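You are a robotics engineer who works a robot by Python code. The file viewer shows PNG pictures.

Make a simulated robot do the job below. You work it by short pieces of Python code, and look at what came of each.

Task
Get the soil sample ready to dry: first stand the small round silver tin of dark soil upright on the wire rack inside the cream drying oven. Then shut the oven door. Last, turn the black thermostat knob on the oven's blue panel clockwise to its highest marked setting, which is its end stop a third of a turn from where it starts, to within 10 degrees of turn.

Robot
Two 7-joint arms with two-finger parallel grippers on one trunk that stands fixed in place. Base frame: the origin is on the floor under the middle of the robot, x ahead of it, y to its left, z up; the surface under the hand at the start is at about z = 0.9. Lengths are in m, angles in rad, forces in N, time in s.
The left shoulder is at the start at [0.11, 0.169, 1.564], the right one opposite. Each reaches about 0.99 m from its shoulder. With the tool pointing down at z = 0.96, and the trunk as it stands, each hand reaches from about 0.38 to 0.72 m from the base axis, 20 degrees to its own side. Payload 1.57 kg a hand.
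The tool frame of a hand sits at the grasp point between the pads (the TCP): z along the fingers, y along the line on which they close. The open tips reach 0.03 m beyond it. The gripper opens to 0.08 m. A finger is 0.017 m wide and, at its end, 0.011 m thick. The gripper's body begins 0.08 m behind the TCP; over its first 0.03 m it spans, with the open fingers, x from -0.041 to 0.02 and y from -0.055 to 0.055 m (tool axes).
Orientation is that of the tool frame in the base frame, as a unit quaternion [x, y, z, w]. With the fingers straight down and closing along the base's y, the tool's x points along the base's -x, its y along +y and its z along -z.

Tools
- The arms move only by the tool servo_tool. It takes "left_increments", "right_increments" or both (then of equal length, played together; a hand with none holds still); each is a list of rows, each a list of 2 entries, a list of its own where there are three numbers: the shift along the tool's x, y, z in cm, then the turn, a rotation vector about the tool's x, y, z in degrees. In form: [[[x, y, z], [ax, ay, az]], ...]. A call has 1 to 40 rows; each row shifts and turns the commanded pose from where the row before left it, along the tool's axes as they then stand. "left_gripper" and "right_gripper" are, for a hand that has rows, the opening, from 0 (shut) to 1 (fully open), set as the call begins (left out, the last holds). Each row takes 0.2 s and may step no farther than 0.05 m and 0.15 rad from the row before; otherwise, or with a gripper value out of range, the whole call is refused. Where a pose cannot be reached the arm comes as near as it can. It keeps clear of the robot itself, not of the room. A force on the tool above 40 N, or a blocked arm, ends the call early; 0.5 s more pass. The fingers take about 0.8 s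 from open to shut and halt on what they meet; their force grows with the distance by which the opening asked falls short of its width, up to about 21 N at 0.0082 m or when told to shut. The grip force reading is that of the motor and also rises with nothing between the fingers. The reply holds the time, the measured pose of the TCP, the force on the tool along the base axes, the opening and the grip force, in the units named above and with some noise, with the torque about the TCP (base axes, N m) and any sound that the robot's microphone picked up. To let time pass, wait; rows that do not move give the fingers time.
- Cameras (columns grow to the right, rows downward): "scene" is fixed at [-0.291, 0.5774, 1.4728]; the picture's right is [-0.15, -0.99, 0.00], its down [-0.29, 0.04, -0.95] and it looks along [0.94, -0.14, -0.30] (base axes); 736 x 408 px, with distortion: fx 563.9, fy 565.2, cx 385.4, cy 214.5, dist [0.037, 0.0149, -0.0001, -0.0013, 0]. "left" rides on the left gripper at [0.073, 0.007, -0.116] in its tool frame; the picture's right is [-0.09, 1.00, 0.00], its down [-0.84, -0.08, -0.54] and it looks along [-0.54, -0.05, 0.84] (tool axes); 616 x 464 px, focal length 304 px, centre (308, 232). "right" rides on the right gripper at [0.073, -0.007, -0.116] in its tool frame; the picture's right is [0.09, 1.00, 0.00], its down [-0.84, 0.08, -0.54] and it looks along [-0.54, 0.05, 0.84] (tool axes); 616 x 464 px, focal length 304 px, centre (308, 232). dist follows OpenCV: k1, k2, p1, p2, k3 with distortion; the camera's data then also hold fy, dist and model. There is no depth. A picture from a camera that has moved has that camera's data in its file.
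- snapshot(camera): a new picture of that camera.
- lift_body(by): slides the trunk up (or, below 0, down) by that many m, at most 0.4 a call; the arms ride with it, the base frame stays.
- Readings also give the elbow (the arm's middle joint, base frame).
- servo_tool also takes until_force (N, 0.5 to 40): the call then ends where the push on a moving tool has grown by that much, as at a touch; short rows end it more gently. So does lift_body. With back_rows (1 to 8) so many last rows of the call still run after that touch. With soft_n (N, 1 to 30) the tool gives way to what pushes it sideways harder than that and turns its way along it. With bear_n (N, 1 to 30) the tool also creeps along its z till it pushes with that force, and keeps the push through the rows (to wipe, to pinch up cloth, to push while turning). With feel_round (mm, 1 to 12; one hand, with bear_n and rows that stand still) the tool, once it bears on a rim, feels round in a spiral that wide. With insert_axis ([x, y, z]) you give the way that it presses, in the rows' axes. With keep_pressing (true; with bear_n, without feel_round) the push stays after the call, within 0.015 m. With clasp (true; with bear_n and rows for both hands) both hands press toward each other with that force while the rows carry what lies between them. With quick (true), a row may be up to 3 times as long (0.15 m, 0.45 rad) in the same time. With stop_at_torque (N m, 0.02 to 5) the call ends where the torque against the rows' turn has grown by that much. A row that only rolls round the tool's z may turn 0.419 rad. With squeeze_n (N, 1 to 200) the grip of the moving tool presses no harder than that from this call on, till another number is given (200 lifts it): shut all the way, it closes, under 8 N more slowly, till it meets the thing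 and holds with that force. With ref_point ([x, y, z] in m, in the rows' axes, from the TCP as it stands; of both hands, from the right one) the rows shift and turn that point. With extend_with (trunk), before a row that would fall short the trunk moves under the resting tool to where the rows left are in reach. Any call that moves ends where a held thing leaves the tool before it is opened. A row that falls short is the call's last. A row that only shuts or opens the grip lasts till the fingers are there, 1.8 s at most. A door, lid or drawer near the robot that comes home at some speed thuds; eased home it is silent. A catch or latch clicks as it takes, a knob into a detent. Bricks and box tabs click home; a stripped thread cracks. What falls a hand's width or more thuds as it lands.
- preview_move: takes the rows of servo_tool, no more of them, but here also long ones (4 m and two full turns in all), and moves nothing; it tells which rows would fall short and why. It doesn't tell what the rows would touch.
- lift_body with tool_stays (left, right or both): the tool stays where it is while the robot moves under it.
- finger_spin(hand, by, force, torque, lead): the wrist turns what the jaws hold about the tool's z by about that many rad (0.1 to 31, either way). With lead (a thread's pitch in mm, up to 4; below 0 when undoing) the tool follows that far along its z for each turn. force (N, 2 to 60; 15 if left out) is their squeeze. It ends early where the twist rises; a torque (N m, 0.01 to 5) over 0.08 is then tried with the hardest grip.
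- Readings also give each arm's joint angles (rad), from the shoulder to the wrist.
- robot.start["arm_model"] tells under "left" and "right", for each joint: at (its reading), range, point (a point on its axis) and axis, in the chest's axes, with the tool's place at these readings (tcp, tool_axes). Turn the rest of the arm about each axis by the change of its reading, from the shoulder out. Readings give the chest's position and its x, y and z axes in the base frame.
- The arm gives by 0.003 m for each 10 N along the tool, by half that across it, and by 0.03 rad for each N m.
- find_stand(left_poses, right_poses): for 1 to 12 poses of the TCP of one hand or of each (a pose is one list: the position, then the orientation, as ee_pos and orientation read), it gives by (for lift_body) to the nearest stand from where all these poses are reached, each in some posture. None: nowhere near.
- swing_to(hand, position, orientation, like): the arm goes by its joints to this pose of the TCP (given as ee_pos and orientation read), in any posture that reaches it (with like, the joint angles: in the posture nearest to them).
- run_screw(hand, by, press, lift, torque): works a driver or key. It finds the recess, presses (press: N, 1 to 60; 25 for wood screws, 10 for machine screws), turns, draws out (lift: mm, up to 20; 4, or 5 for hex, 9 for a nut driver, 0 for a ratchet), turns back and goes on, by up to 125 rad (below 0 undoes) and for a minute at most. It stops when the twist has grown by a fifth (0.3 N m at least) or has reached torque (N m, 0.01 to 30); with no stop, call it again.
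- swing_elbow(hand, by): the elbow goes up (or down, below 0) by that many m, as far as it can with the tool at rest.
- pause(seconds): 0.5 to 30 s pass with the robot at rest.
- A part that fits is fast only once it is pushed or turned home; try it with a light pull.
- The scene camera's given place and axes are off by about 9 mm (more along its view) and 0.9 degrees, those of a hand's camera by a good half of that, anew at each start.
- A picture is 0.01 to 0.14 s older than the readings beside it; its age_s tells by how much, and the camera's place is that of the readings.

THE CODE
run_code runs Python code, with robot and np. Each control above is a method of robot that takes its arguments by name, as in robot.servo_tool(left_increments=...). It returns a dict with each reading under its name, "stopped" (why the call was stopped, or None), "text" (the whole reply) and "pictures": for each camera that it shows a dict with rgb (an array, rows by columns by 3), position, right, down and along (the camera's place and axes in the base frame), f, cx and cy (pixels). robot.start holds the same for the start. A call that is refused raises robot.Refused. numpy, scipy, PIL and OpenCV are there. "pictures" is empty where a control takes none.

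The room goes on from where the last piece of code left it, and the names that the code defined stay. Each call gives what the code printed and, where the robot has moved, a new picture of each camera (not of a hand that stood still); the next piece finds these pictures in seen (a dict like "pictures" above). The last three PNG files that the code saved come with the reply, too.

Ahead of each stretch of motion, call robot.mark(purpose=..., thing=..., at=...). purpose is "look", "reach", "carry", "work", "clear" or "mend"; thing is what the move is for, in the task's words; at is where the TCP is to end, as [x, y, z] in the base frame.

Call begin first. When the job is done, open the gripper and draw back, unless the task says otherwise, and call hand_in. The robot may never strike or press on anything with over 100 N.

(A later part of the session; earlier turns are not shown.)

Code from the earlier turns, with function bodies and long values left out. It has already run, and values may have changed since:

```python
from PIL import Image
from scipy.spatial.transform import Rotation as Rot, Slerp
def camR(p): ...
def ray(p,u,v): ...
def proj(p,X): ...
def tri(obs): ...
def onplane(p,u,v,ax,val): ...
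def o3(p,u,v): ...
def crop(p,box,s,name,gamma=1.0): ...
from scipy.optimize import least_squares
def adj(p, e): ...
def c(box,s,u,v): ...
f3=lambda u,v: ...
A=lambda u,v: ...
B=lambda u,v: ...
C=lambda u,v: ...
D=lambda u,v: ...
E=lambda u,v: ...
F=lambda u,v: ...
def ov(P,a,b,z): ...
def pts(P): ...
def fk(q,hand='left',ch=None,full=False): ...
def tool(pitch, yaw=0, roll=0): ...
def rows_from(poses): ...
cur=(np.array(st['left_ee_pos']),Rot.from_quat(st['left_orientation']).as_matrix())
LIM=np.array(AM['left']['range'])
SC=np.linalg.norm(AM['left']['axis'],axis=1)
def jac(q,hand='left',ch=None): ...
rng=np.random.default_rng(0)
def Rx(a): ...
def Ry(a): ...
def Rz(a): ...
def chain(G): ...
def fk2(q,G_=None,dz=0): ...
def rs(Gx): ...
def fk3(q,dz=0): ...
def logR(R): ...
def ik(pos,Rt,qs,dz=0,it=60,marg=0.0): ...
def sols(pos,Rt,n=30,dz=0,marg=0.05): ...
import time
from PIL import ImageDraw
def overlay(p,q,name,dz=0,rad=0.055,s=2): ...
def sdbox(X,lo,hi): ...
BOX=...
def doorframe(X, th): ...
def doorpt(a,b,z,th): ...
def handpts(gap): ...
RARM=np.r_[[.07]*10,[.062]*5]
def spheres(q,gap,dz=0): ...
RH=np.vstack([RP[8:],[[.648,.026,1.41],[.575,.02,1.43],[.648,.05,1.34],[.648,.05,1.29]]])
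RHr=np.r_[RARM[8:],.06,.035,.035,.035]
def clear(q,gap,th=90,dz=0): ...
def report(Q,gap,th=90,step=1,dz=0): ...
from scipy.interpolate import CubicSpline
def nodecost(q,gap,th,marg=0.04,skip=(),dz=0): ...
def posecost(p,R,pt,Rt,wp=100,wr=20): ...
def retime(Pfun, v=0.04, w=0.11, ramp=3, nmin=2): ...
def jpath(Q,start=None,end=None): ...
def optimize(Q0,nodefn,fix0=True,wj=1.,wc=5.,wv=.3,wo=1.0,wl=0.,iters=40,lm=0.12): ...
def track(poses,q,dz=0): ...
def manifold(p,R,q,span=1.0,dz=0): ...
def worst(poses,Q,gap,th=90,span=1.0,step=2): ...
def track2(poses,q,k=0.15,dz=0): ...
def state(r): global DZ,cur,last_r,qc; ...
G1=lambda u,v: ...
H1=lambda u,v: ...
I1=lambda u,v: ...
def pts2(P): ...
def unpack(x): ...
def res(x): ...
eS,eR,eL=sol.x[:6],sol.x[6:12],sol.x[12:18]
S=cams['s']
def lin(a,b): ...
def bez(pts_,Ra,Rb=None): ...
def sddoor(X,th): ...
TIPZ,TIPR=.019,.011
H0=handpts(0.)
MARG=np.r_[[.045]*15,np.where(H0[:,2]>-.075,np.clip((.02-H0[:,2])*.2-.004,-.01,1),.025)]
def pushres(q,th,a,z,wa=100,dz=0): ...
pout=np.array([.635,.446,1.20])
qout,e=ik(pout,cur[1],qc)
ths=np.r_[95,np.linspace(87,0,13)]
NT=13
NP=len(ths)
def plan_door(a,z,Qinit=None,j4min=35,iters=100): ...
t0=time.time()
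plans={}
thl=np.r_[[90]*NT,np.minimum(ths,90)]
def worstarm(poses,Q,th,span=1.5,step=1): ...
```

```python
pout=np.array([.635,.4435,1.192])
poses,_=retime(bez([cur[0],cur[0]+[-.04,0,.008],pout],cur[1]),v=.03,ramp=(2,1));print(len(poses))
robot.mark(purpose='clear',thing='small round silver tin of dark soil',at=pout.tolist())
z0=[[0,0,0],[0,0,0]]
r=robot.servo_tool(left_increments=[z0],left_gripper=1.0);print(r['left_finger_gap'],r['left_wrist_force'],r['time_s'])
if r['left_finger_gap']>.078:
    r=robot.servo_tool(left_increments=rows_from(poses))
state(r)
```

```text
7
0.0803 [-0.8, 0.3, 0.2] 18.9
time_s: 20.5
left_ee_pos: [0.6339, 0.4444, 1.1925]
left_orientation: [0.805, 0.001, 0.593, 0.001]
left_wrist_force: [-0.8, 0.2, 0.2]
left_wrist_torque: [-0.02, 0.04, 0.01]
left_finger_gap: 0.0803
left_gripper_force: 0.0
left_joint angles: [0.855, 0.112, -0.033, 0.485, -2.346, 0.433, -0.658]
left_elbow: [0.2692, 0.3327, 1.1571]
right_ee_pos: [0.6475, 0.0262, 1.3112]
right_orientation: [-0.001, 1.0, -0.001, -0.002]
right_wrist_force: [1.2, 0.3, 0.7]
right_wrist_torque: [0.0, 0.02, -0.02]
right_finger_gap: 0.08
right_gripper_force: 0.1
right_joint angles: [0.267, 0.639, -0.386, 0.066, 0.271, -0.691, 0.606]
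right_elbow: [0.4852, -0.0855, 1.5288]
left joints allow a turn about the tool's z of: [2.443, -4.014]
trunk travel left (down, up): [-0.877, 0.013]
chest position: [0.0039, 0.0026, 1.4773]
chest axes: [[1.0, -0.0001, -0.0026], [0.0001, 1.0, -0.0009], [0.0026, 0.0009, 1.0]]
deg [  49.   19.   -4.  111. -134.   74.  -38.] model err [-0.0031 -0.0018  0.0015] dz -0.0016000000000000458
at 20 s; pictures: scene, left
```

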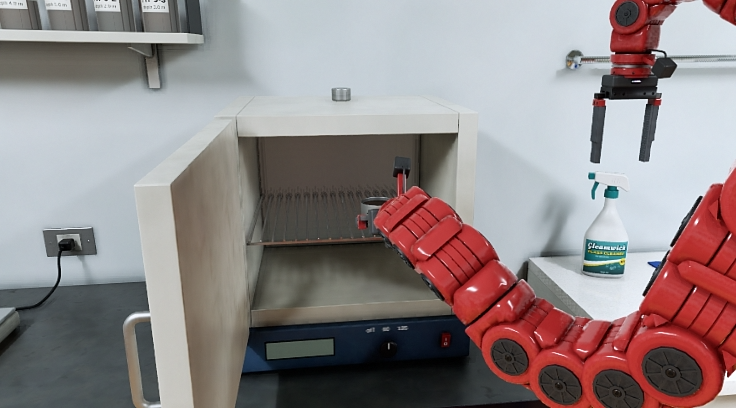

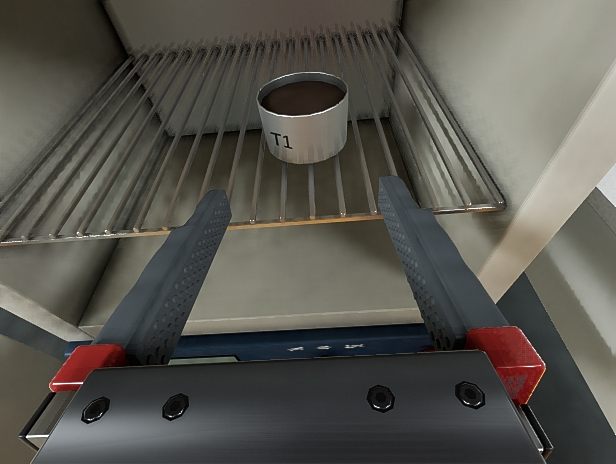

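```python
Qd=plans[.415,1.06];pe,Re=fk3(Qd[NT])[:2];pe=pe+[0,-.002,0]
N=15
def nf(i,q):
    X,r,p,R=spheres(q,0. if i>3 else .08)
    d=np.min([sdbox(X,*b) for k,b in BOX.items()],axis=0)-r
    m_=.042 if i<N-3 else .025 if i<N-1 else .0
    mg=np.r_[[.06]*15,[m_]*(len(X)-15)]
    res_=np.r_[60*np.maximum(0,mg-(sddoor(X,90)-r)),30*np.maximum(0,.035-d),10*np.maximum(0,0.24-np.hypot(X[5:15,0],X[5:15,1])),8*np.maximum(0,np.abs((q-LIM.mean(1))*SC)-((LIM[:,1]-LIM[:,0])/2*SC-.2))]
    if i==N-1: res_=np.r_[res_,posecost(p,R,pe,Re)]
    return res_,p,R
Qi=CubicSpline(np.linspace(0,1,NT+1),Qd[:NT+1])(np.linspace(0,1,N));Qi[0]=qc
Q2,f=optimize(Qi,nf,wj=1,wc=8,wl=.5,wo=1.2,iters=100,lm=.06);report(Q2,0.)
f2,cs2=jpath(Q2,cur,(pe,Re));poses2,sl=retime(f2,v=.036,ramp=(2,5));print(len(poses2))
print(robot.preview_move(left_increments=rows_from(poses2+[fk3(q)[:2] for q in Qd[NT+1:]]))['text'])
for p,R in poses2[-14:]:
    X=p+H0[:,:3]@R.T;print(p,round((sddoor(X,90)-H0[:,3]).min(),3))
```

```text
0 [0.631 0.443 1.196] yaw -0 pitch 17 [  49.   19.   -4.  111. -134.   74.  -38.] [('rack', 15, 0.035), ('top', 37, 0.108)]
1 [0.574 0.469 1.184] yaw -1 pitch 18 [  58.   16.   -1.  114. -125.   81.  -36.] [('rack', 15, 0.076), ('wallR', 20, 0.152)]
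2 [0.515 0.494 1.173] yaw -1 pitch 19 [  68.   15.    2.  115. -116.   86.  -35.] [('door', 13, 0.131), ('rack', 20, 0.132)]
3 [0.456 0.517 1.163] yaw -0 pitch 20 [  77.   14.    5.  114. -108.   91.  -33.] [('door', 13, 0.11), ('rack', 20, 0.19)]
4 [0.397 0.538 1.153] yaw 1 pitch 21 [  86.   14.    9.  112. -102.   96.  -32.] [('door', 14, 0.093), ('rack', 20, 0.249)]
5 [0.339 0.559 1.143] yaw 3 pitch 22 [ 94.  16.  12. 108. -97.  99. -31.] [('door', 14, 0.078), ('bench', 15, 0.267)]
6 [0.283 0.578 1.134] yaw 6 pitch 23 [100.  18.  15. 103. -94. 102. -31.] [('door', 37, 0.061), ('bench', 15, 0.295)]
7 [0.231 0.598 1.125] yaw 9 pitch 24 [105.  21.  17.  97. -92. 103. -30.] [('door', 37, 0.061), ('right', 1, 0.298)]
8 [0.185 0.618 1.117] yaw 13 pitch 25 [108.  24.  19.  90. -92. 104. -30.] [('door', 15, 0.055), ('right', 1, 0.298)]
9 [0.148 0.641 1.109] yaw 17 pitch 25 [109.  28.  21.  82. -93. 103. -29.] [('door', 15, 0.042), ('right', 1, 0.298)]
10 [0.126 0.667 1.101] yaw 20 pitch 25 [109.  32.  21.  73. -95. 101. -29.] [('door', 20, 0.042), ('right', 1, 0.298)]
11 [0.123 0.696 1.093] yaw 22 pitch 24 [107.  36.  20.  64. -97.  97. -28.] [('door', 20, 0.041), ('right', 1, 0.298)]
12 [0.139 0.724 1.086] yaw 23 pitch 24 [103.  40.  18.  55. -99.  93. -28.] [('door', 20, 0.026), ('right', 1, 0.298)]
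13 [0.169 0.747 1.077] yaw 23 pitch 23 [ 100.   43.   16.   47. -101.   88.  -27.] [('door', 20, 0.024), ('right', 1, 0.298)]
14 [0.208 0.759 1.068] yaw 22 pitch 22 [  97.   46.   14.   39. -102.   84.  -27.] [('door', 22, 0.02), ('right', 1, 0.298)]
25
every row is in reach
[0.3145 0.5688 1.137 ] 0.071
[0.2821 0.5801 1.1317] 0.059
[0.2498 0.5918 1.1265] 0.056
[0.2179 0.6045 1.1211] 0.066
[0.1867 0.6187 1.1154] 0.054
[0.1572 0.6358 1.1093] 0.041
[0.133  0.6591 1.1024] 0.04
[0.1233 0.6887 1.0947] 0.041
[0.1362 0.7192 1.0865] 0.028
[0.1566 0.7386 1.0802] 0.02
[0.1763 0.7496 1.0752] 0.023
[0.1923 0.7552 1.0714] 0.023
[0.2033 0.7579 1.0688] 0.02
[0.2088 0.7591 1.0675] 0.02
at 20 s; pictures: scene
```

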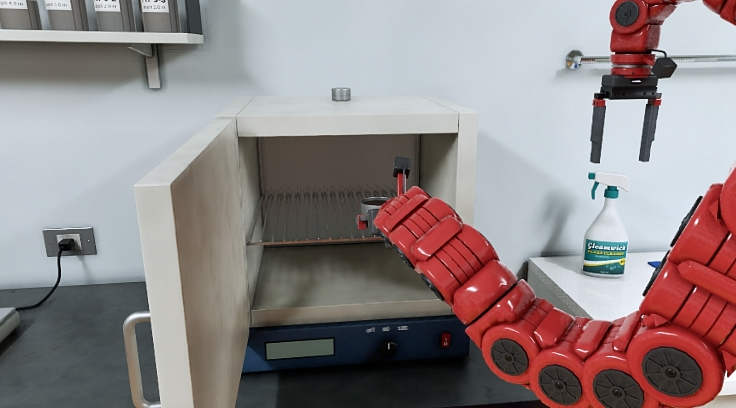

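```python
pe=np.array([.142,.745,1.085]);Re=fk3(Q2[12])[1];N=13
def nf(i,q):
    X,r,p,R=spheres(q,0. if i>3 else .08)
    d=np.min([sdbox(X,*b) for k,b in BOX.items()],axis=0)-r
    mg=np.r_[[.06]*15,[.045 if i<N-1 else 0]*(len(X)-15)]
    res_=np.r_[60*np.maximum(0,mg-(sddoor(X,90)-r)),30*np.maximum(0,.035-d),10*np.maximum(0,0.24-np.hypot(X[5:15,0],X[5:15,1])),8*np.maximum(0,np.abs((q-LIM.mean(1))*SC)-((LIM[:,1]-LIM[:,0])/2*SC-.2))]
    if i==N-1: res_=np.r_[res_,posecost(p,R,pe,Re)]
    return res_,p,R
Q3,f=optimize(Q2[:13],nf,wj=1,wc=8,wl=.5,wo=1.2,iters=100,lm=.06)
f2,cs2=jpath(Q3,cur,(pe,Re));poses2,sl=retime(f2,v=.038,ramp=(2,5));print(len(poses2))
pv=robot.preview_move(left_increments=rows_from(poses2+[fk3(q)[:2] for q in Qd[NT:]]))['text'];print(pv)
cl=[(sddoor(p+H0[:,:3]@R.T,90)-H0[:,3]).min() for p,R in poses2];print(np.round(cl,3))
if pv.startswith('every') and min(cl)>.033:
    robot.mark(purpose='reach',thing='oven door',at=[.208,.735,1.068])
    r=robot.servo_tool(left_increments=rows_from(poses2),left_gripper=0.0);state(r)
```

```text
22
every row is in reach
[0.189 0.183 0.171 0.156 0.142 0.128 0.116 0.105 0.095 0.085 0.076 0.064 0.058 0.067 0.057 0.044 0.043 0.045 0.041 0.036 0.034 0.035]
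time_s: 25.1
left_ee_pos: [0.1433, 0.7448, 1.0818]
left_orientation: [0.642, 0.537, 0.524, 0.159]
left_wrist_force: [0.4, 0.6, 0.6]
left_wrist_torque: [0.02, 0.04, 0.0]
left_finger_gap: 0.0001
left_gripper_force: 11.1
left_joint angles: [1.517, 0.262, 0.326, 0.169, -1.538, 0.536, -0.59]
left_elbow: [-0.0275, 0.4633, 1.2013]
right_ee_pos: [0.6476, 0.0262, 1.311]
right_orientation: [0.0, 1.0, -0.001, -0.002]
right_wrist_force: [-0.3, -0.1, 0.4]
right_wrist_torque: [-0.02, -0.03, -0.01]
right_finger_gap: 0.08
right_gripper_force: 0.1
right_joint angles: [0.243, 0.646, -0.367, 0.063, 0.279, -0.695, 0.595]
right_elbow: [0.4858, -0.0842, 1.5261]
left joints allow a turn about the tool's z of: [2.443, -4.363]
trunk travel left (down, up): [-0.877, 0.013]
chest position: [0.0036, 0.003, 1.4674]
chest axes: [[1.0, 0.0, -0.0019], [0.0, 1.0, -0.0016], [0.0019, 0.0016, 1.0]]
deg [ 87.  45.  37.  39. -88.  92. -34.] model err [-0.0013 -0.0022  0.0018] dz -0.011500000000000066
at 25 s; pictures: scene, left
```

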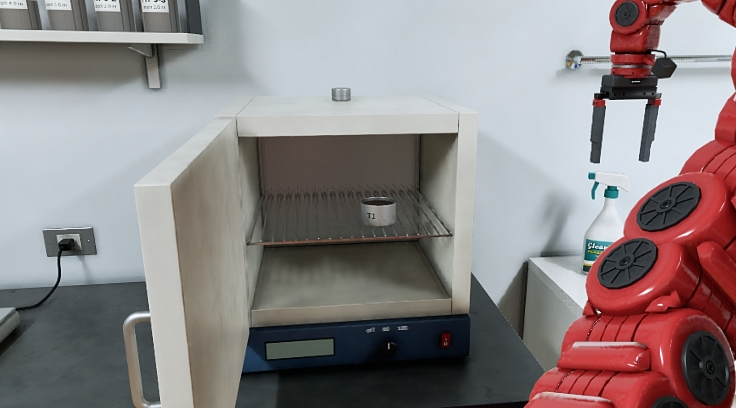

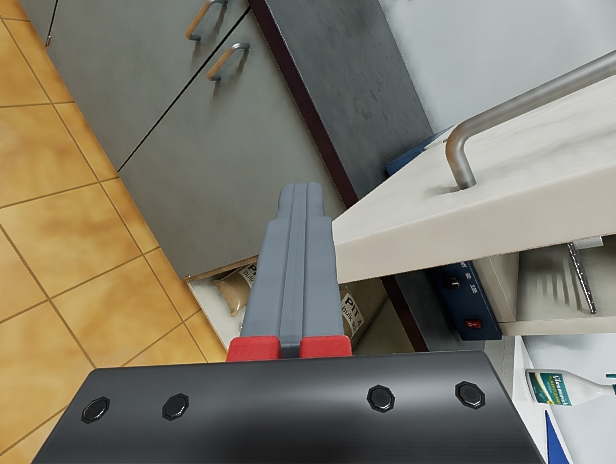

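```python
L4=adj(seen['left'],eL)
crop(L4,(320,40,616,300),5,'c1.png',1.4)
def plane_hit(p,uv1,uv2,o,r):
    a,r1=ray(p,*uv1);_,r2=ray(p,*uv2);n=np.cross(r1,r2);n/=np.linalg.norm(n);return o+r*((a-o)@n/(r@n)),n
print(plane_hit(L4,(340,246),(610,166),*ray(S,*E(192,767))))
print(plane_hit(L4,(340,283),(610,235),*ray(S,*E(487,758))))
print('foot',onplane(L4,466,185,1,.719),'bend',tri([(L4,455,150),(S,*c((100,290),9,350,1010))]))
print('bottom edge',onplane(L4,335,220,1,.719),onplane(L4,400,172,1,.719))
for X in([.196,.719,1.0],[.196,.719,1.2],[.196,.69,1.0],[.196,.69,1.2]): print(proj(L4,X))
```

```text
(array([0.1943, 0.7183, 1.3706]), array([-0.2806, -0.9598,  0.0053]))
(array([0.1924, 0.6892, 1.3712]), array([-0.4247, -0.9053, -0.0077]))
foot [0.2348 0.719  1.1303] bend (array([0.2329, 0.7458, 1.1375]), [[6.2, -12.2], [5.2, 4.7]])
bottom edge [0.2741 0.719  1.0064] [0.4422 0.719  1.0168]
[[281.1265 259.2199]]
[[661.7754 144.3758]]
[[298.1068 291.229 ]]
[[684.4152 219.0312]]
at 25 s; pictures: c1.png
```

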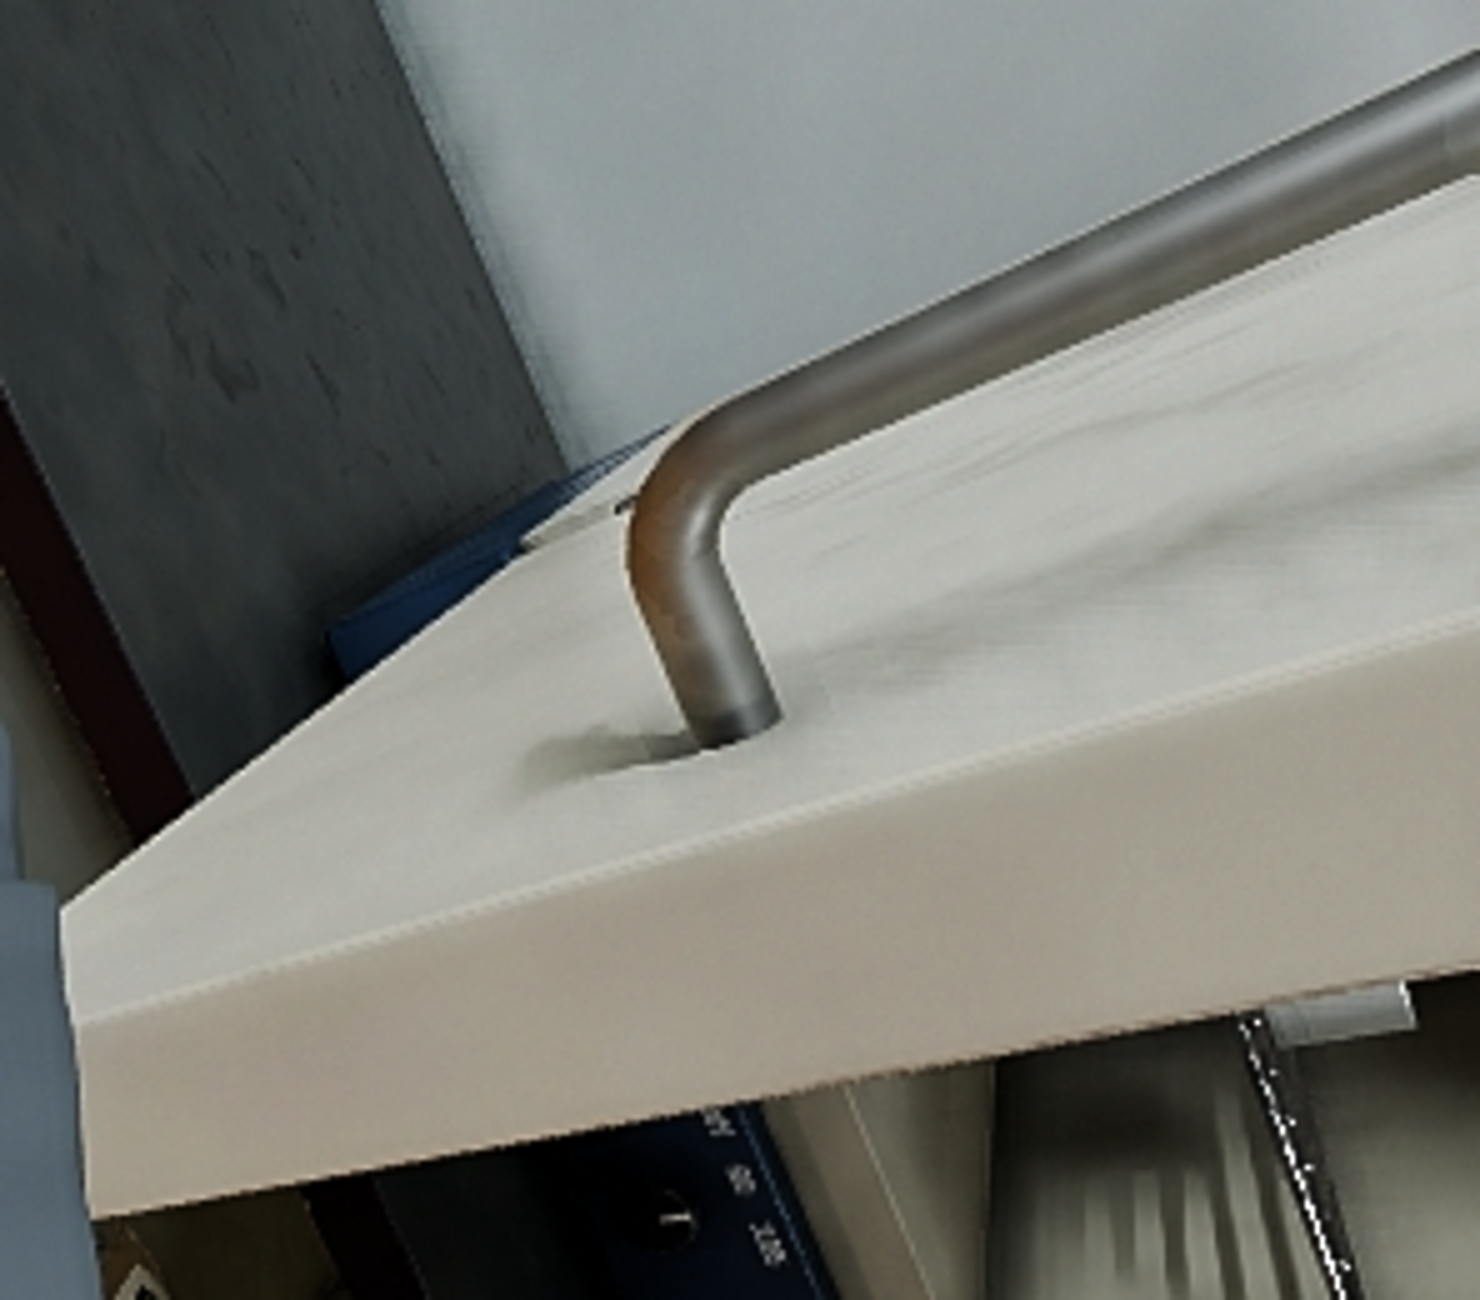

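```python
HINGE=np.array([0.639,0.719])
Sx=dict(S);Sx['rgb']=seen['scene']['rgb']
box=(580,30,700,170);s=9
im=Image.fromarray((255*(np.array(Sx['rgb'])/255.)**.6).astype('uint8')).crop(box);im=im.resize((im.width*s,im.height*s),Image.BICUBIC);d=ImageDraw.Draw(im)
pr=np.array(last_r['right_ee_pos']);Rr=Rot.from_quat(last_r['right_orientation']).as_matrix()
import itertools
cn=[np.array(v) for v in itertools.product((-.041,.02),(-.042,.042),(-.08,-.115))]
for a,b in itertools.combinations(cn,2):
    if (a!=b).sum()==1:
        uv=(proj(S,[pr+Rr@a,pr+Rr@b])-box[:2]+.5)*s;d.line(uv.ravel().tolist(),fill=(0,255,0))
im.save('c1.png')
ths2=np.r_[np.linspace(90,0,16)];NA=3;N=NA+len(ths2);Rk0=Rx(np.radians(-61))@tool(25,0,180)
print(Rk0,cur[1])
def nf(i,q):
    if i<NA:
        X,r,p,R=spheres(q,0.,DZ);res_=60*np.maximum(0,np.r_[[.05]*15,[[0,.025,.012][i]]*(len(X)-15)]-(sddoor(X,90)-r))
    else:
        res_,p,R=pushres(q,ths2[i-NA],.412,1.06,wa=60,dz=DZ)
        if i==N-1: res_=np.r_[res_,1.5*logR(R@(Rx(np.radians(-50))@tool(25,0,180)).T)]
    return np.r_[res_,2*max(0,np.radians(35)-4*q[3])],p,R
Qi=np.vstack([qc,qc,Qd[NT],CubicSpline(ths[::-1],Qd[NT:][::-1])(ths2)])
Q4,f=optimize(Qi,nf,wj=1,wc=8,wl=.3,wo=1.2,iters=100,lm=.06);print(f);report(Q4,0.,np.r_[[90]*NA,ths2],dz=DZ)
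```

```text
[[ 0.4226  0.      0.9063]
 [ 0.7927 -0.4848 -0.3696]
 [ 0.4394  0.8746 -0.2049]] [[-0.1255  0.5227  0.8433]
 [ 0.8558 -0.3729  0.3585]
 [ 0.5019  0.7666 -0.4005]]
1.526552591027249
0 [0.142 0.743 1.084] yaw 23 pitch 24 [ 87.  45.  37.  39. -88.  92. -34.] [('door', 20, 0.033), ('right', 1, 0.298)]
1 [0.168 0.747 1.077] yaw 22 pitch 23 [ 85.  45.  36.  36. -88.  90. -30.] [('door', 20, 0.025), ('right', 1, 0.298)]
2 [0.19  0.743 1.072] yaw 20 pitch 22 [ 83.  45.  36.  35. -87.  90. -26.] [('door', 21, 0.013), ('right', 1, 0.298)]
3 [0.206 0.725 1.067] yaw 16 pitch 21 [ 81.  43.  36.  36. -85.  92. -23.] [('door', 21, -0.004), ('right', 1, 0.298)]
4 [0.21  0.685 1.066] yaw 10 pitch 19 [ 81.  38.  39.  41. -80.  97. -20.] [('door', 21, 0.0), ('right', 1, 0.298)]
5 [0.216 0.643 1.066] yaw 4 pitch 19 [ 80.  33.  42.  47. -75. 102. -18.] [('door', 20, 0.0), ('right', 1, 0.298)]
6 [0.226 0.603 1.066] yaw -1 pitch 19 [ 79.  28.  45.  54. -70. 104. -16.] [('door', 20, -0.001), ('bench', 15, 0.296)]
7 [0.24  0.564 1.066] yaw -7 pitch 19 [ 77.  23.  48.  61. -66. 105. -14.] [('door', 20, -0.001), ('bench', 15, 0.284)]
8 [0.259 0.527 1.066] yaw -13 pitch 20 [ 75.  18.  50.  67. -63. 106. -13.] [('door', 20, -0.002), ('bench', 15, 0.268)]
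9 [0.282 0.492 1.067] yaw -19 pitch 20 [ 72.  15.  51.  73. -61. 106. -13.] [('door', 20, -0.003), ('bench', 15, 0.25)]
10 [0.309 0.459 1.067] yaw -26 pitch 20 [ 69.  13.  50.  77. -61. 106. -12.] [('door', 20, -0.003), ('bench', 15, 0.229)]
11 [0.34  0.43  1.067] yaw -31 pitch 20 [ 65.  12.  49.  81. -62. 105. -12.] [('door', 20, -0.003), ('bench', 15, 0.207)]
12 [0.373 0.403 1.067] yaw -36 pitch 20 [ 61.  12.  46.  84. -64. 103. -11.] [('door', 20, -0.003), ('bench', 15, 0.185)]
13 [0.409 0.379 1.066] yaw -38 pitch 19 [ 56.  11.  43.  86. -66. 100. -11.] [('door', 20, -0.002), ('bench', 15, 0.165)]
14 [0.447 0.359 1.066] yaw -39 pitch 19 [ 51.  11.  39.  88. -69.  95. -12.] [('door', 20, -0.002), ('bench', 15, 0.15)]
15 [0.487 0.342 1.066] yaw -38 pitch 18 [ 47.  11.  35.  89. -74.  89. -12.] [('door', 20, -0.002), ('bench', 15, 0.143)]
16 [0.528 0.329 1.066] yaw -35 pitch 18 [ 42.  11.  32.  90. -78.  82. -12.] [('door', 20, -0.001), ('wallR', 15, 0.112)]
17 [0.57  0.32  1.066] yaw -31 pitch 17 [ 37.  11.  28.  90. -84.  73. -13.] [('door', 20, -0.001), ('wallR', 15, 0.069)]
18 [0.611 0.315 1.065] yaw -25 pitch 16 [ 32.  12.  24.  89. -91.  64. -14.] [('door', 15, -0.001), ('wallR', 15, 0.026)]
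at 25 s; pictures: c1.png
```

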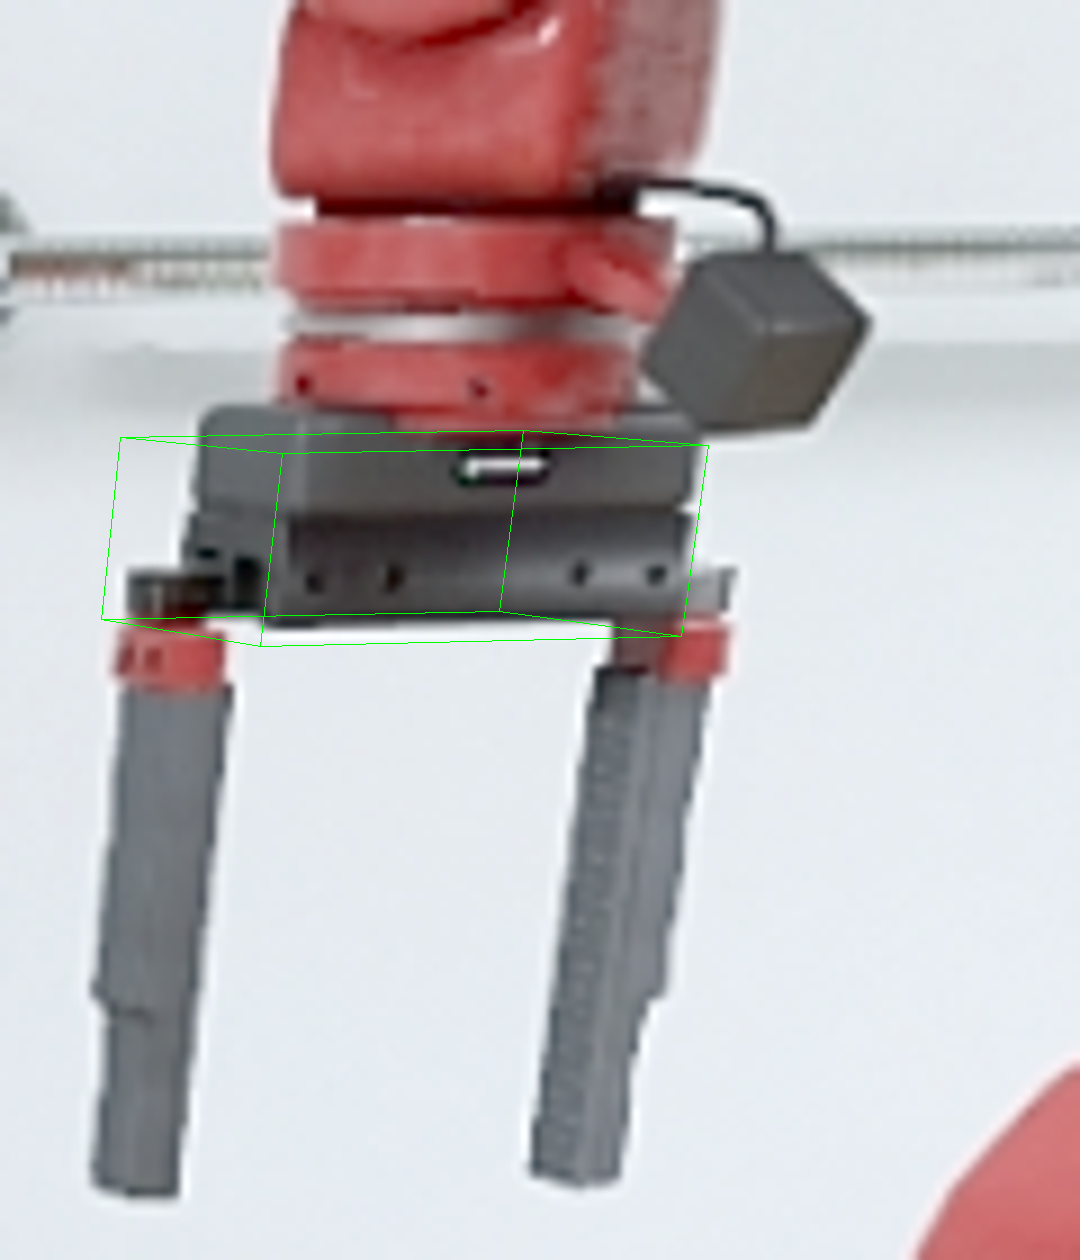

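```python
cs4=CubicSpline(np.arange(len(Q4)),Q4,bc_type='natural');a0=fk3(Q4[0],DZ)
def f4(u):
    p,R=fk3(cs4(u),DZ)[:2];w=max(0,1-u/2.)
    return p+w*(cur[0]-a0[0]),Rot.from_rotvec(w*logR(cur[1]@a0[1].T)).as_matrix()@R
uend=len(Q4)-1-3.5/6;uu=np.linspace(0,uend,600);pp=np.array([f4(u)[0] for u in uu]);sl=np.r_[0,np.cumsum(np.linalg.norm(np.diff(pp,axis=0),axis=1))]
sc_=np.interp(2.8,uu,sl);Ltot=sl[-1];print(sc_,Ltot)
vs=lambda s:np.interp(s,[0,.02,sc_-.02,sc_,sc_+.02,sc_+.11,Ltot-.14,Ltot-.02,Ltot],[.012,.018,.014,.009,.012,.029,.029,.011,.007])
ss=[0]
while ss[-1]<Ltot-.002: ss.append(ss[-1]+vs(ss[-1]))
ss=np.array(ss)*Ltot/ss[-1];poses4=[f4(u) for u in np.interp(ss,sl,uu)];rows=rows_from(poses4)
print(len(rows),max(np.linalg.norm(r_[1]) for r_ in rows),poses4[-1][0])
pv=robot.preview_move(left_increments=rows)['text'];print(pv)
if pv.startswith('every'):
    robot.mark(purpose='work',thing='oven door',at=[.611,.315,1.065])
    r=robot.servo_tool(left_increments=rows);state(r)
```

```text
0.0680788068450268 0.6834718185550952
33 4.516946242880761 [0.5871 0.3178 1.0654]
every row is in reach
time_s: 32.8
left_ee_pos: [0.587, 0.3181, 1.0673]
left_orientation: [0.779, 0.197, 0.436, 0.406]
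left_wrist_force: [0.0, 0.8, 0.3]
left_wrist_torque: [-0.01, -0.01, -0.04]
left_finger_gap: 0.0001
left_gripper_force: 11.3
left_joint angles: [0.581, 0.061, 0.258, 0.389, -1.456, 0.391, -0.25]
left_elbow: [0.1989, 0.3507, 1.1229]
right_ee_pos: [0.6477, 0.0261, 1.3111]
right_orientation: [-0.001, 1.0, -0.001, -0.002]
right_wrist_force: [-0.7, -0.5, -0.3]
right_wrist_torque: [0.0, 0.0, 0.05]
right_finger_gap: 0.08
right_gripper_force: 0.0
right_joint angles: [0.269, 0.648, -0.386, 0.058, 0.29, -0.684, 0.604]
right_elbow: [0.485, -0.0856, 1.5308]
left joints allow a turn about the tool's z of: [2.618, -3.316]
trunk travel left (down, up): [-0.874, 0.016]
chest position: [0.0044, 0.002, 1.4748]
chest axes: [[1.0, 0.0, -0.0027], [0.0, 1.0, -0.0009], [0.0027, 0.0009, 1.0]]
heard: click
deg [ 33.  10.  30.  89. -83.  67. -14.] model err [-0.0033 -0.0023  0.0028] dz -0.0040999999999999925
at 33 s; pictures: scene, left
```

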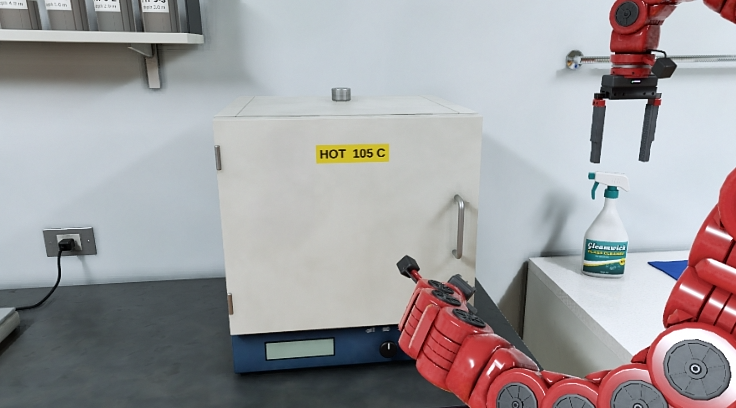

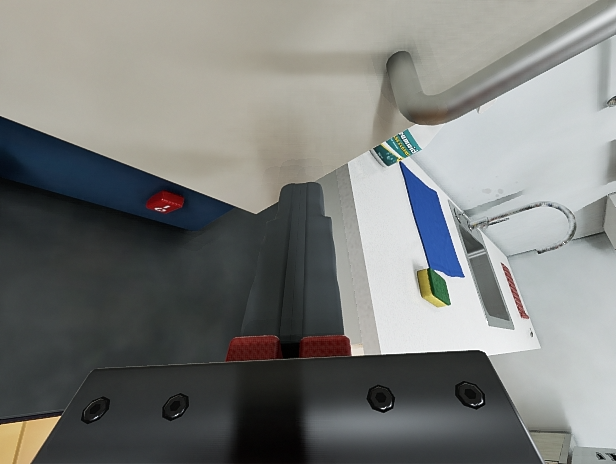

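```python
L5=adj(seen['left'],eL);S5=dict(S);S5['rgb']=seen['scene']['rgb']
crop(S5,(400,85,500,145),14,'c1.png',1.6);crop(S5,(200,85,300,145),14,'c2.png',1.6);crop(L5,(130,20,450,250),5,'c3.png',0.8)
print('corner',onplane(L5,256,213,2,.992),onplane(L5,0,116,2,.992),onplane(L5,128,165,2,.992),'foot',onplane(L5,400,62,2,1.13))
for th in(0,1,2,3.5): print(th,proj(S,doorpt(.44,0,1.371,th)),proj(L5,doorpt(.44,0,.992,th)))
```

```text
corner [0.6404 0.2792 0.992 ] [0.6397 0.4222 0.992 ] [0.6396 0.3706 0.992 ] foot [0.6447 0.3141 1.13  ]
0 [[484.8598 114.8571]] [[256.2514 214.6697]]
1 [[486.2352 115.391 ]] [[256.4243 223.5917]]
2 [[487.5531 115.9344]] [[256.4628 232.7177]]
3.5 [[489.4186 116.7676]] [[256.2552 246.8281]]
at 33 s; pictures: c1.png, c2.png, c3.png
```

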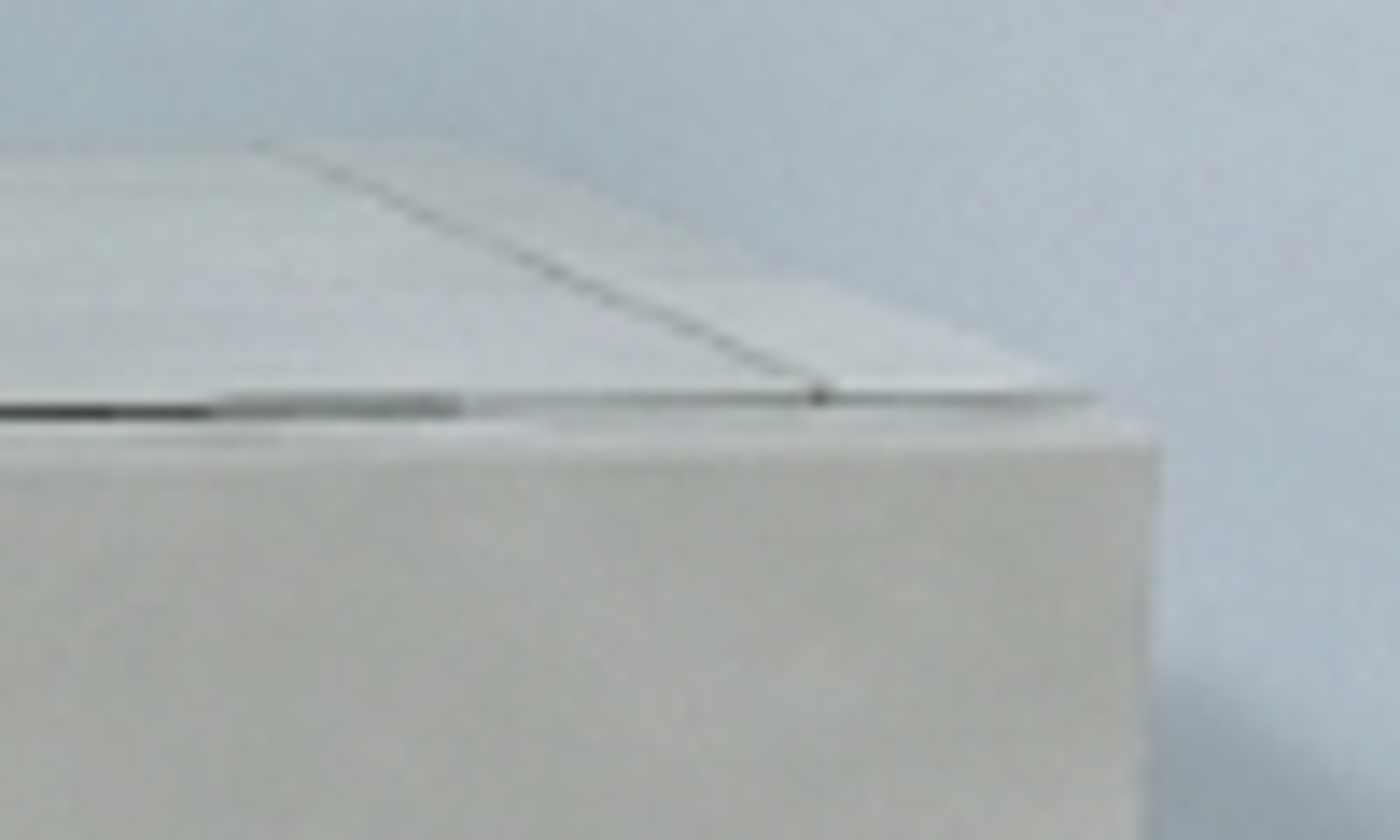

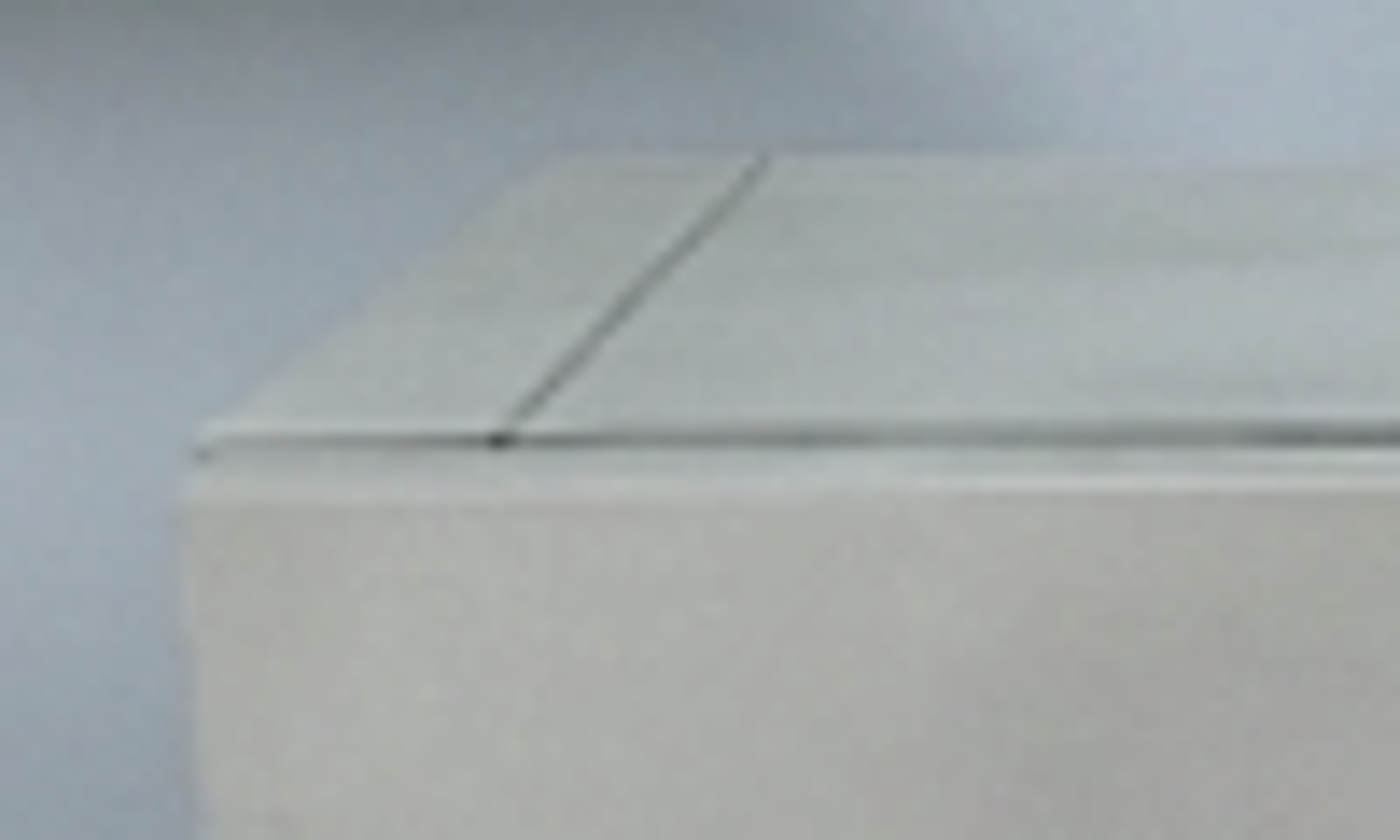

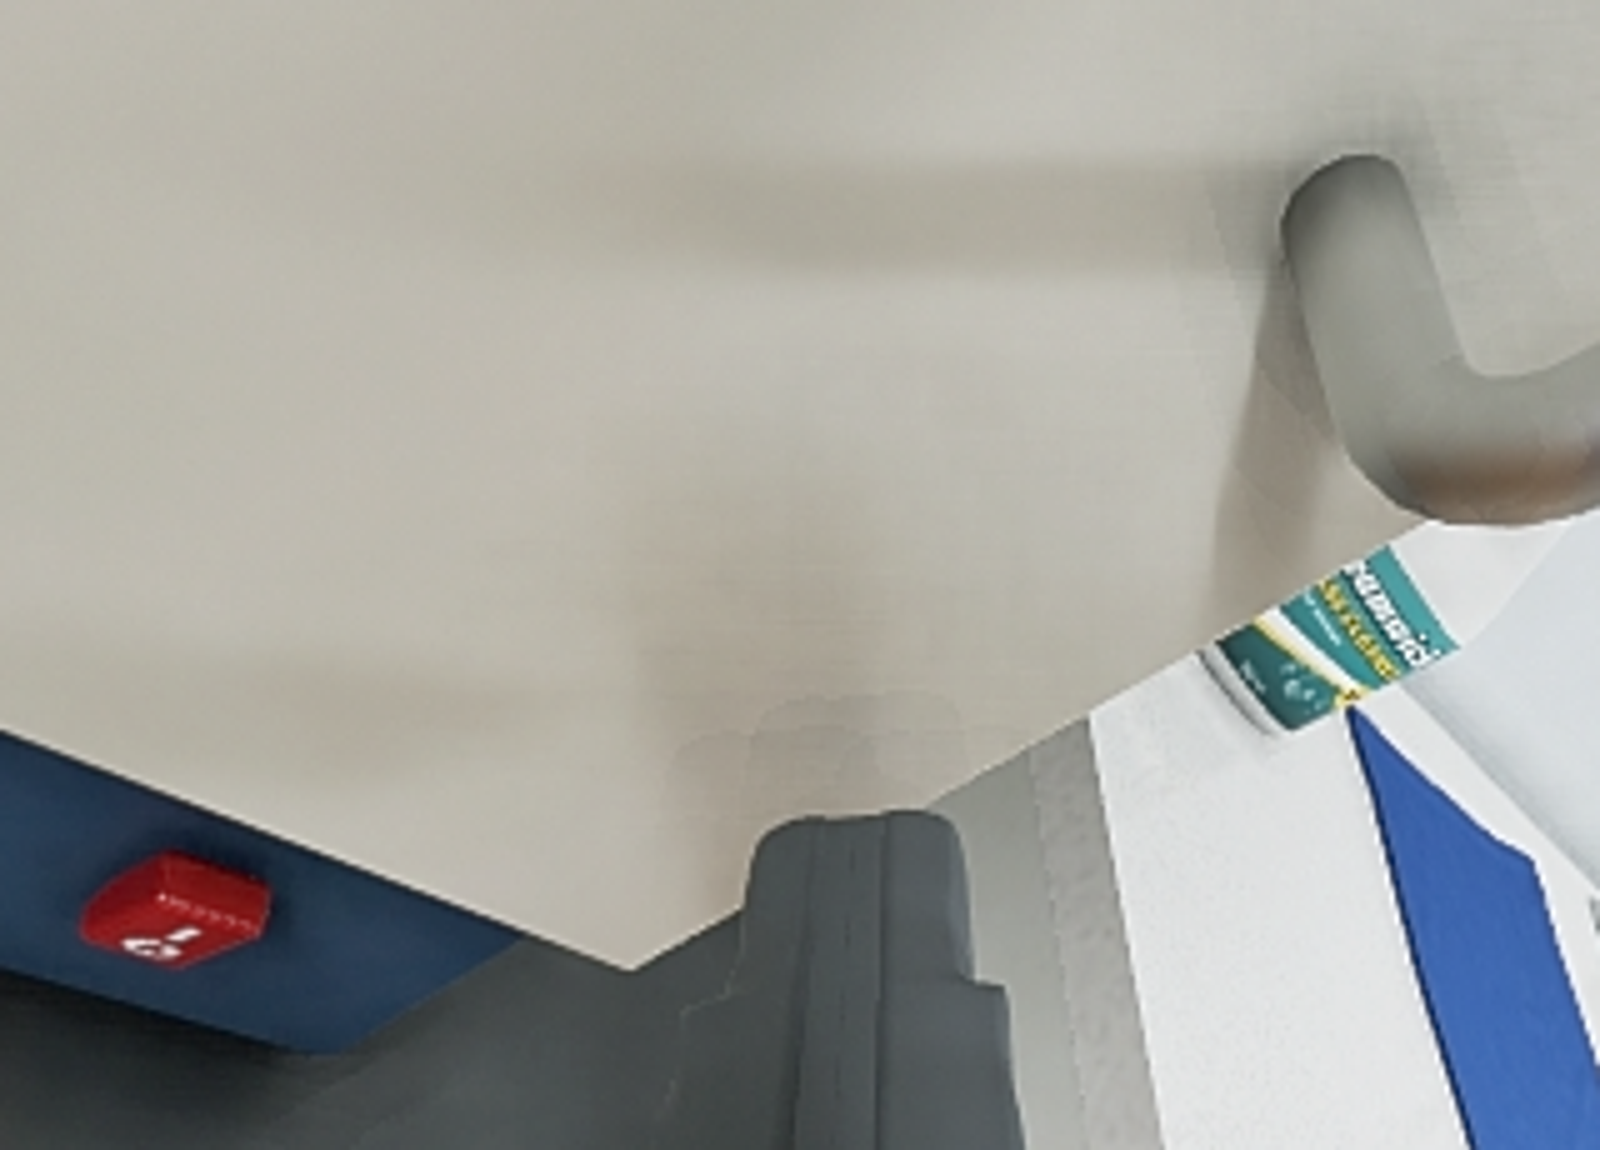

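```python
K=np.array([.638,.4425,.946]);TILT=22;A0=-61
def kpose(a,back=0.,K_=None):
    R=Rx(np.radians(a))@tool(TILT,0,180);return (K if K_ is None else K_)-(.02+back)*R[:,2],R
pk,Rk=kpose(A0);pre=kpose(A0,.038)
poses,_=retime(bez([cur[0],(cur[0]+pre[0])/2+[-.02,.02,0],pre[0]],cur[1],Rk),v=.03,ramp=(2,3));print(len(poses),pre[0],pk)
turn=[kpose(a) for a in np.linspace(A0,A0+126,10)]
allp=poses+turn+[kpose(A0+126,.1)]
pv=robot.preview_move(left_increments=rows_from(allp))['text'];print(pv)
Qt=track2(allp,qc,dz=DZ)
for (p,R),q in zip(allp,Qt):
    ps=fk3(q,DZ)[2];bd=np.array(list(itertools.product((-.041,.02),(-.042,.042),(-.08,-.12))))@R.T+p
    fg=np.array(list(itertools.product((-.0085,.0085),(-.04,.04),(.03,-.01,-.08))))@R.T+p
    print(p.round(3),np.degrees(q*SC).round(0),'arm',(sdbox(ps,*BOX['bench'])-RARM).min().round(3),'body',sdbox(bd,*BOX['bench']).min().round(3),'fing',fg[:,2].min().round(3),fg[:,0].max().round(3))
if pv.startswith('every'):
    robot.mark(purpose='reach',thing='black thermostat knob',at=pk.round(3).tolist())
    r=robot.servo_tool(left_increments=rows_from(poses),left_gripper=.65);state(r)
```

```text
10 [0.5842 0.4615 0.9565] [0.6195 0.4491 0.9496]
left hand would fall short: row 9, 10, 11, 19, 20 (row 9: the arm can't take that pose from this posture; short by 0.005 m and 0.0 rad; another posture of the arm reaches the last pose; with extend_with the robot looks for a place from which the rows are in reach)
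[0.587 0.318 1.067] [ 33.  10.  30.  89. -83.  67. -14.] arm 0.158 body 0.134 fing 1.022 0.619
[0.585 0.326 1.062] [ 33.  12.  29.  85. -82.  68. -17.] arm 0.15 body 0.129 fing 1.017 0.617
[0.582 0.342 1.053] [ 34.  13.  29.  80. -81.  69. -21.] arm 0.14 body 0.119 fing 1.007 0.614
[0.578 0.365 1.037] [ 35.  15.  28.  72. -79.  71. -27.] arm 0.125 body 0.103 fing 0.992 0.61
[0.576 0.388 1.021] [ 37.  19.  26.  62. -78.  73. -33.] arm 0.11 body 0.086 fing 0.976 0.608
[0.576 0.41  1.004] [ 38.  23.  24.  51. -78.  75. -40.] arm 0.093 body 0.069 fing 0.959 0.607
[0.577 0.432 0.986] [ 41.  30.  21.  36. -79.  77. -48.] arm 0.075 body 0.05 fing 0.941 0.608
[0.58  0.447 0.971] [ 44.  37.  17.  21. -81.  79. -57.] arm 0.061 body 0.036 fing 0.927 0.611
[0.583 0.457 0.962] [ 50.  46.  11.   2. -85.  79. -67.] arm 0.051 body 0.026 fing 0.917 0.614
[0.584 0.462 0.957] [ 56.  50.   5.  -6. -88.  77. -72.] arm 0.049 body 0.021 fing 0.912 0.615
[0.619 0.449 0.95 ] [ 50.  47.   6.   1. -85.  74. -68.] arm 0.034 body 0.007 fing 0.905 0.65
[0.619 0.448 0.951] [ 47.  42.   8.  12. -85.  68. -73.] arm 0.033 body 0.013 fing 0.909 0.65
[0.619 0.447 0.952] [ 41.  32.  13.  34. -86.  61. -72.] arm 0.043 body 0.021 fing 0.914 0.65
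[0.619 0.445 0.953] [ 36.  25.  16.  47. -88.  52. -75.] arm 0.049 body 0.03 fing 0.922 0.65
[0.619 0.443 0.953] [ 32.  20.  18.  56. -91.  43. -80.] arm 0.053 body 0.04 fing 0.931 0.65
[0.619 0.441 0.953] [ 29.  15.  19.  62. -94.  34. -88.] arm 0.052 body 0.037 fing 0.928 0.65
[0.619 0.44  0.953] [  27.   12.   17.   65.  -95.   26. -100.] arm 0.048 body 0.027 fing 0.92 0.65
[0.619 0.438 0.952] [  28.   11.   12.   65.  -92.   19. -120.] arm 0.04 body 0.018 fing 0.913 0.65
[0.619 0.437 0.951] [  36.   11.    1.   62.  -81.   18. -157.] arm 0.03 body 0.011 fing 0.908 0.65
[0.619 0.436 0.949] [  51.    9.  -17.   64.  -97.   23. -172.] arm 0.042 body 0.006 fing 0.905 0.65
[0.527 0.402 0.965] [  51.  -11.  -10.   85.  -92.   30. -172.] arm 0.092 body 0.068 fing 0.921 0.558
at 33 s; pictures: scene
```

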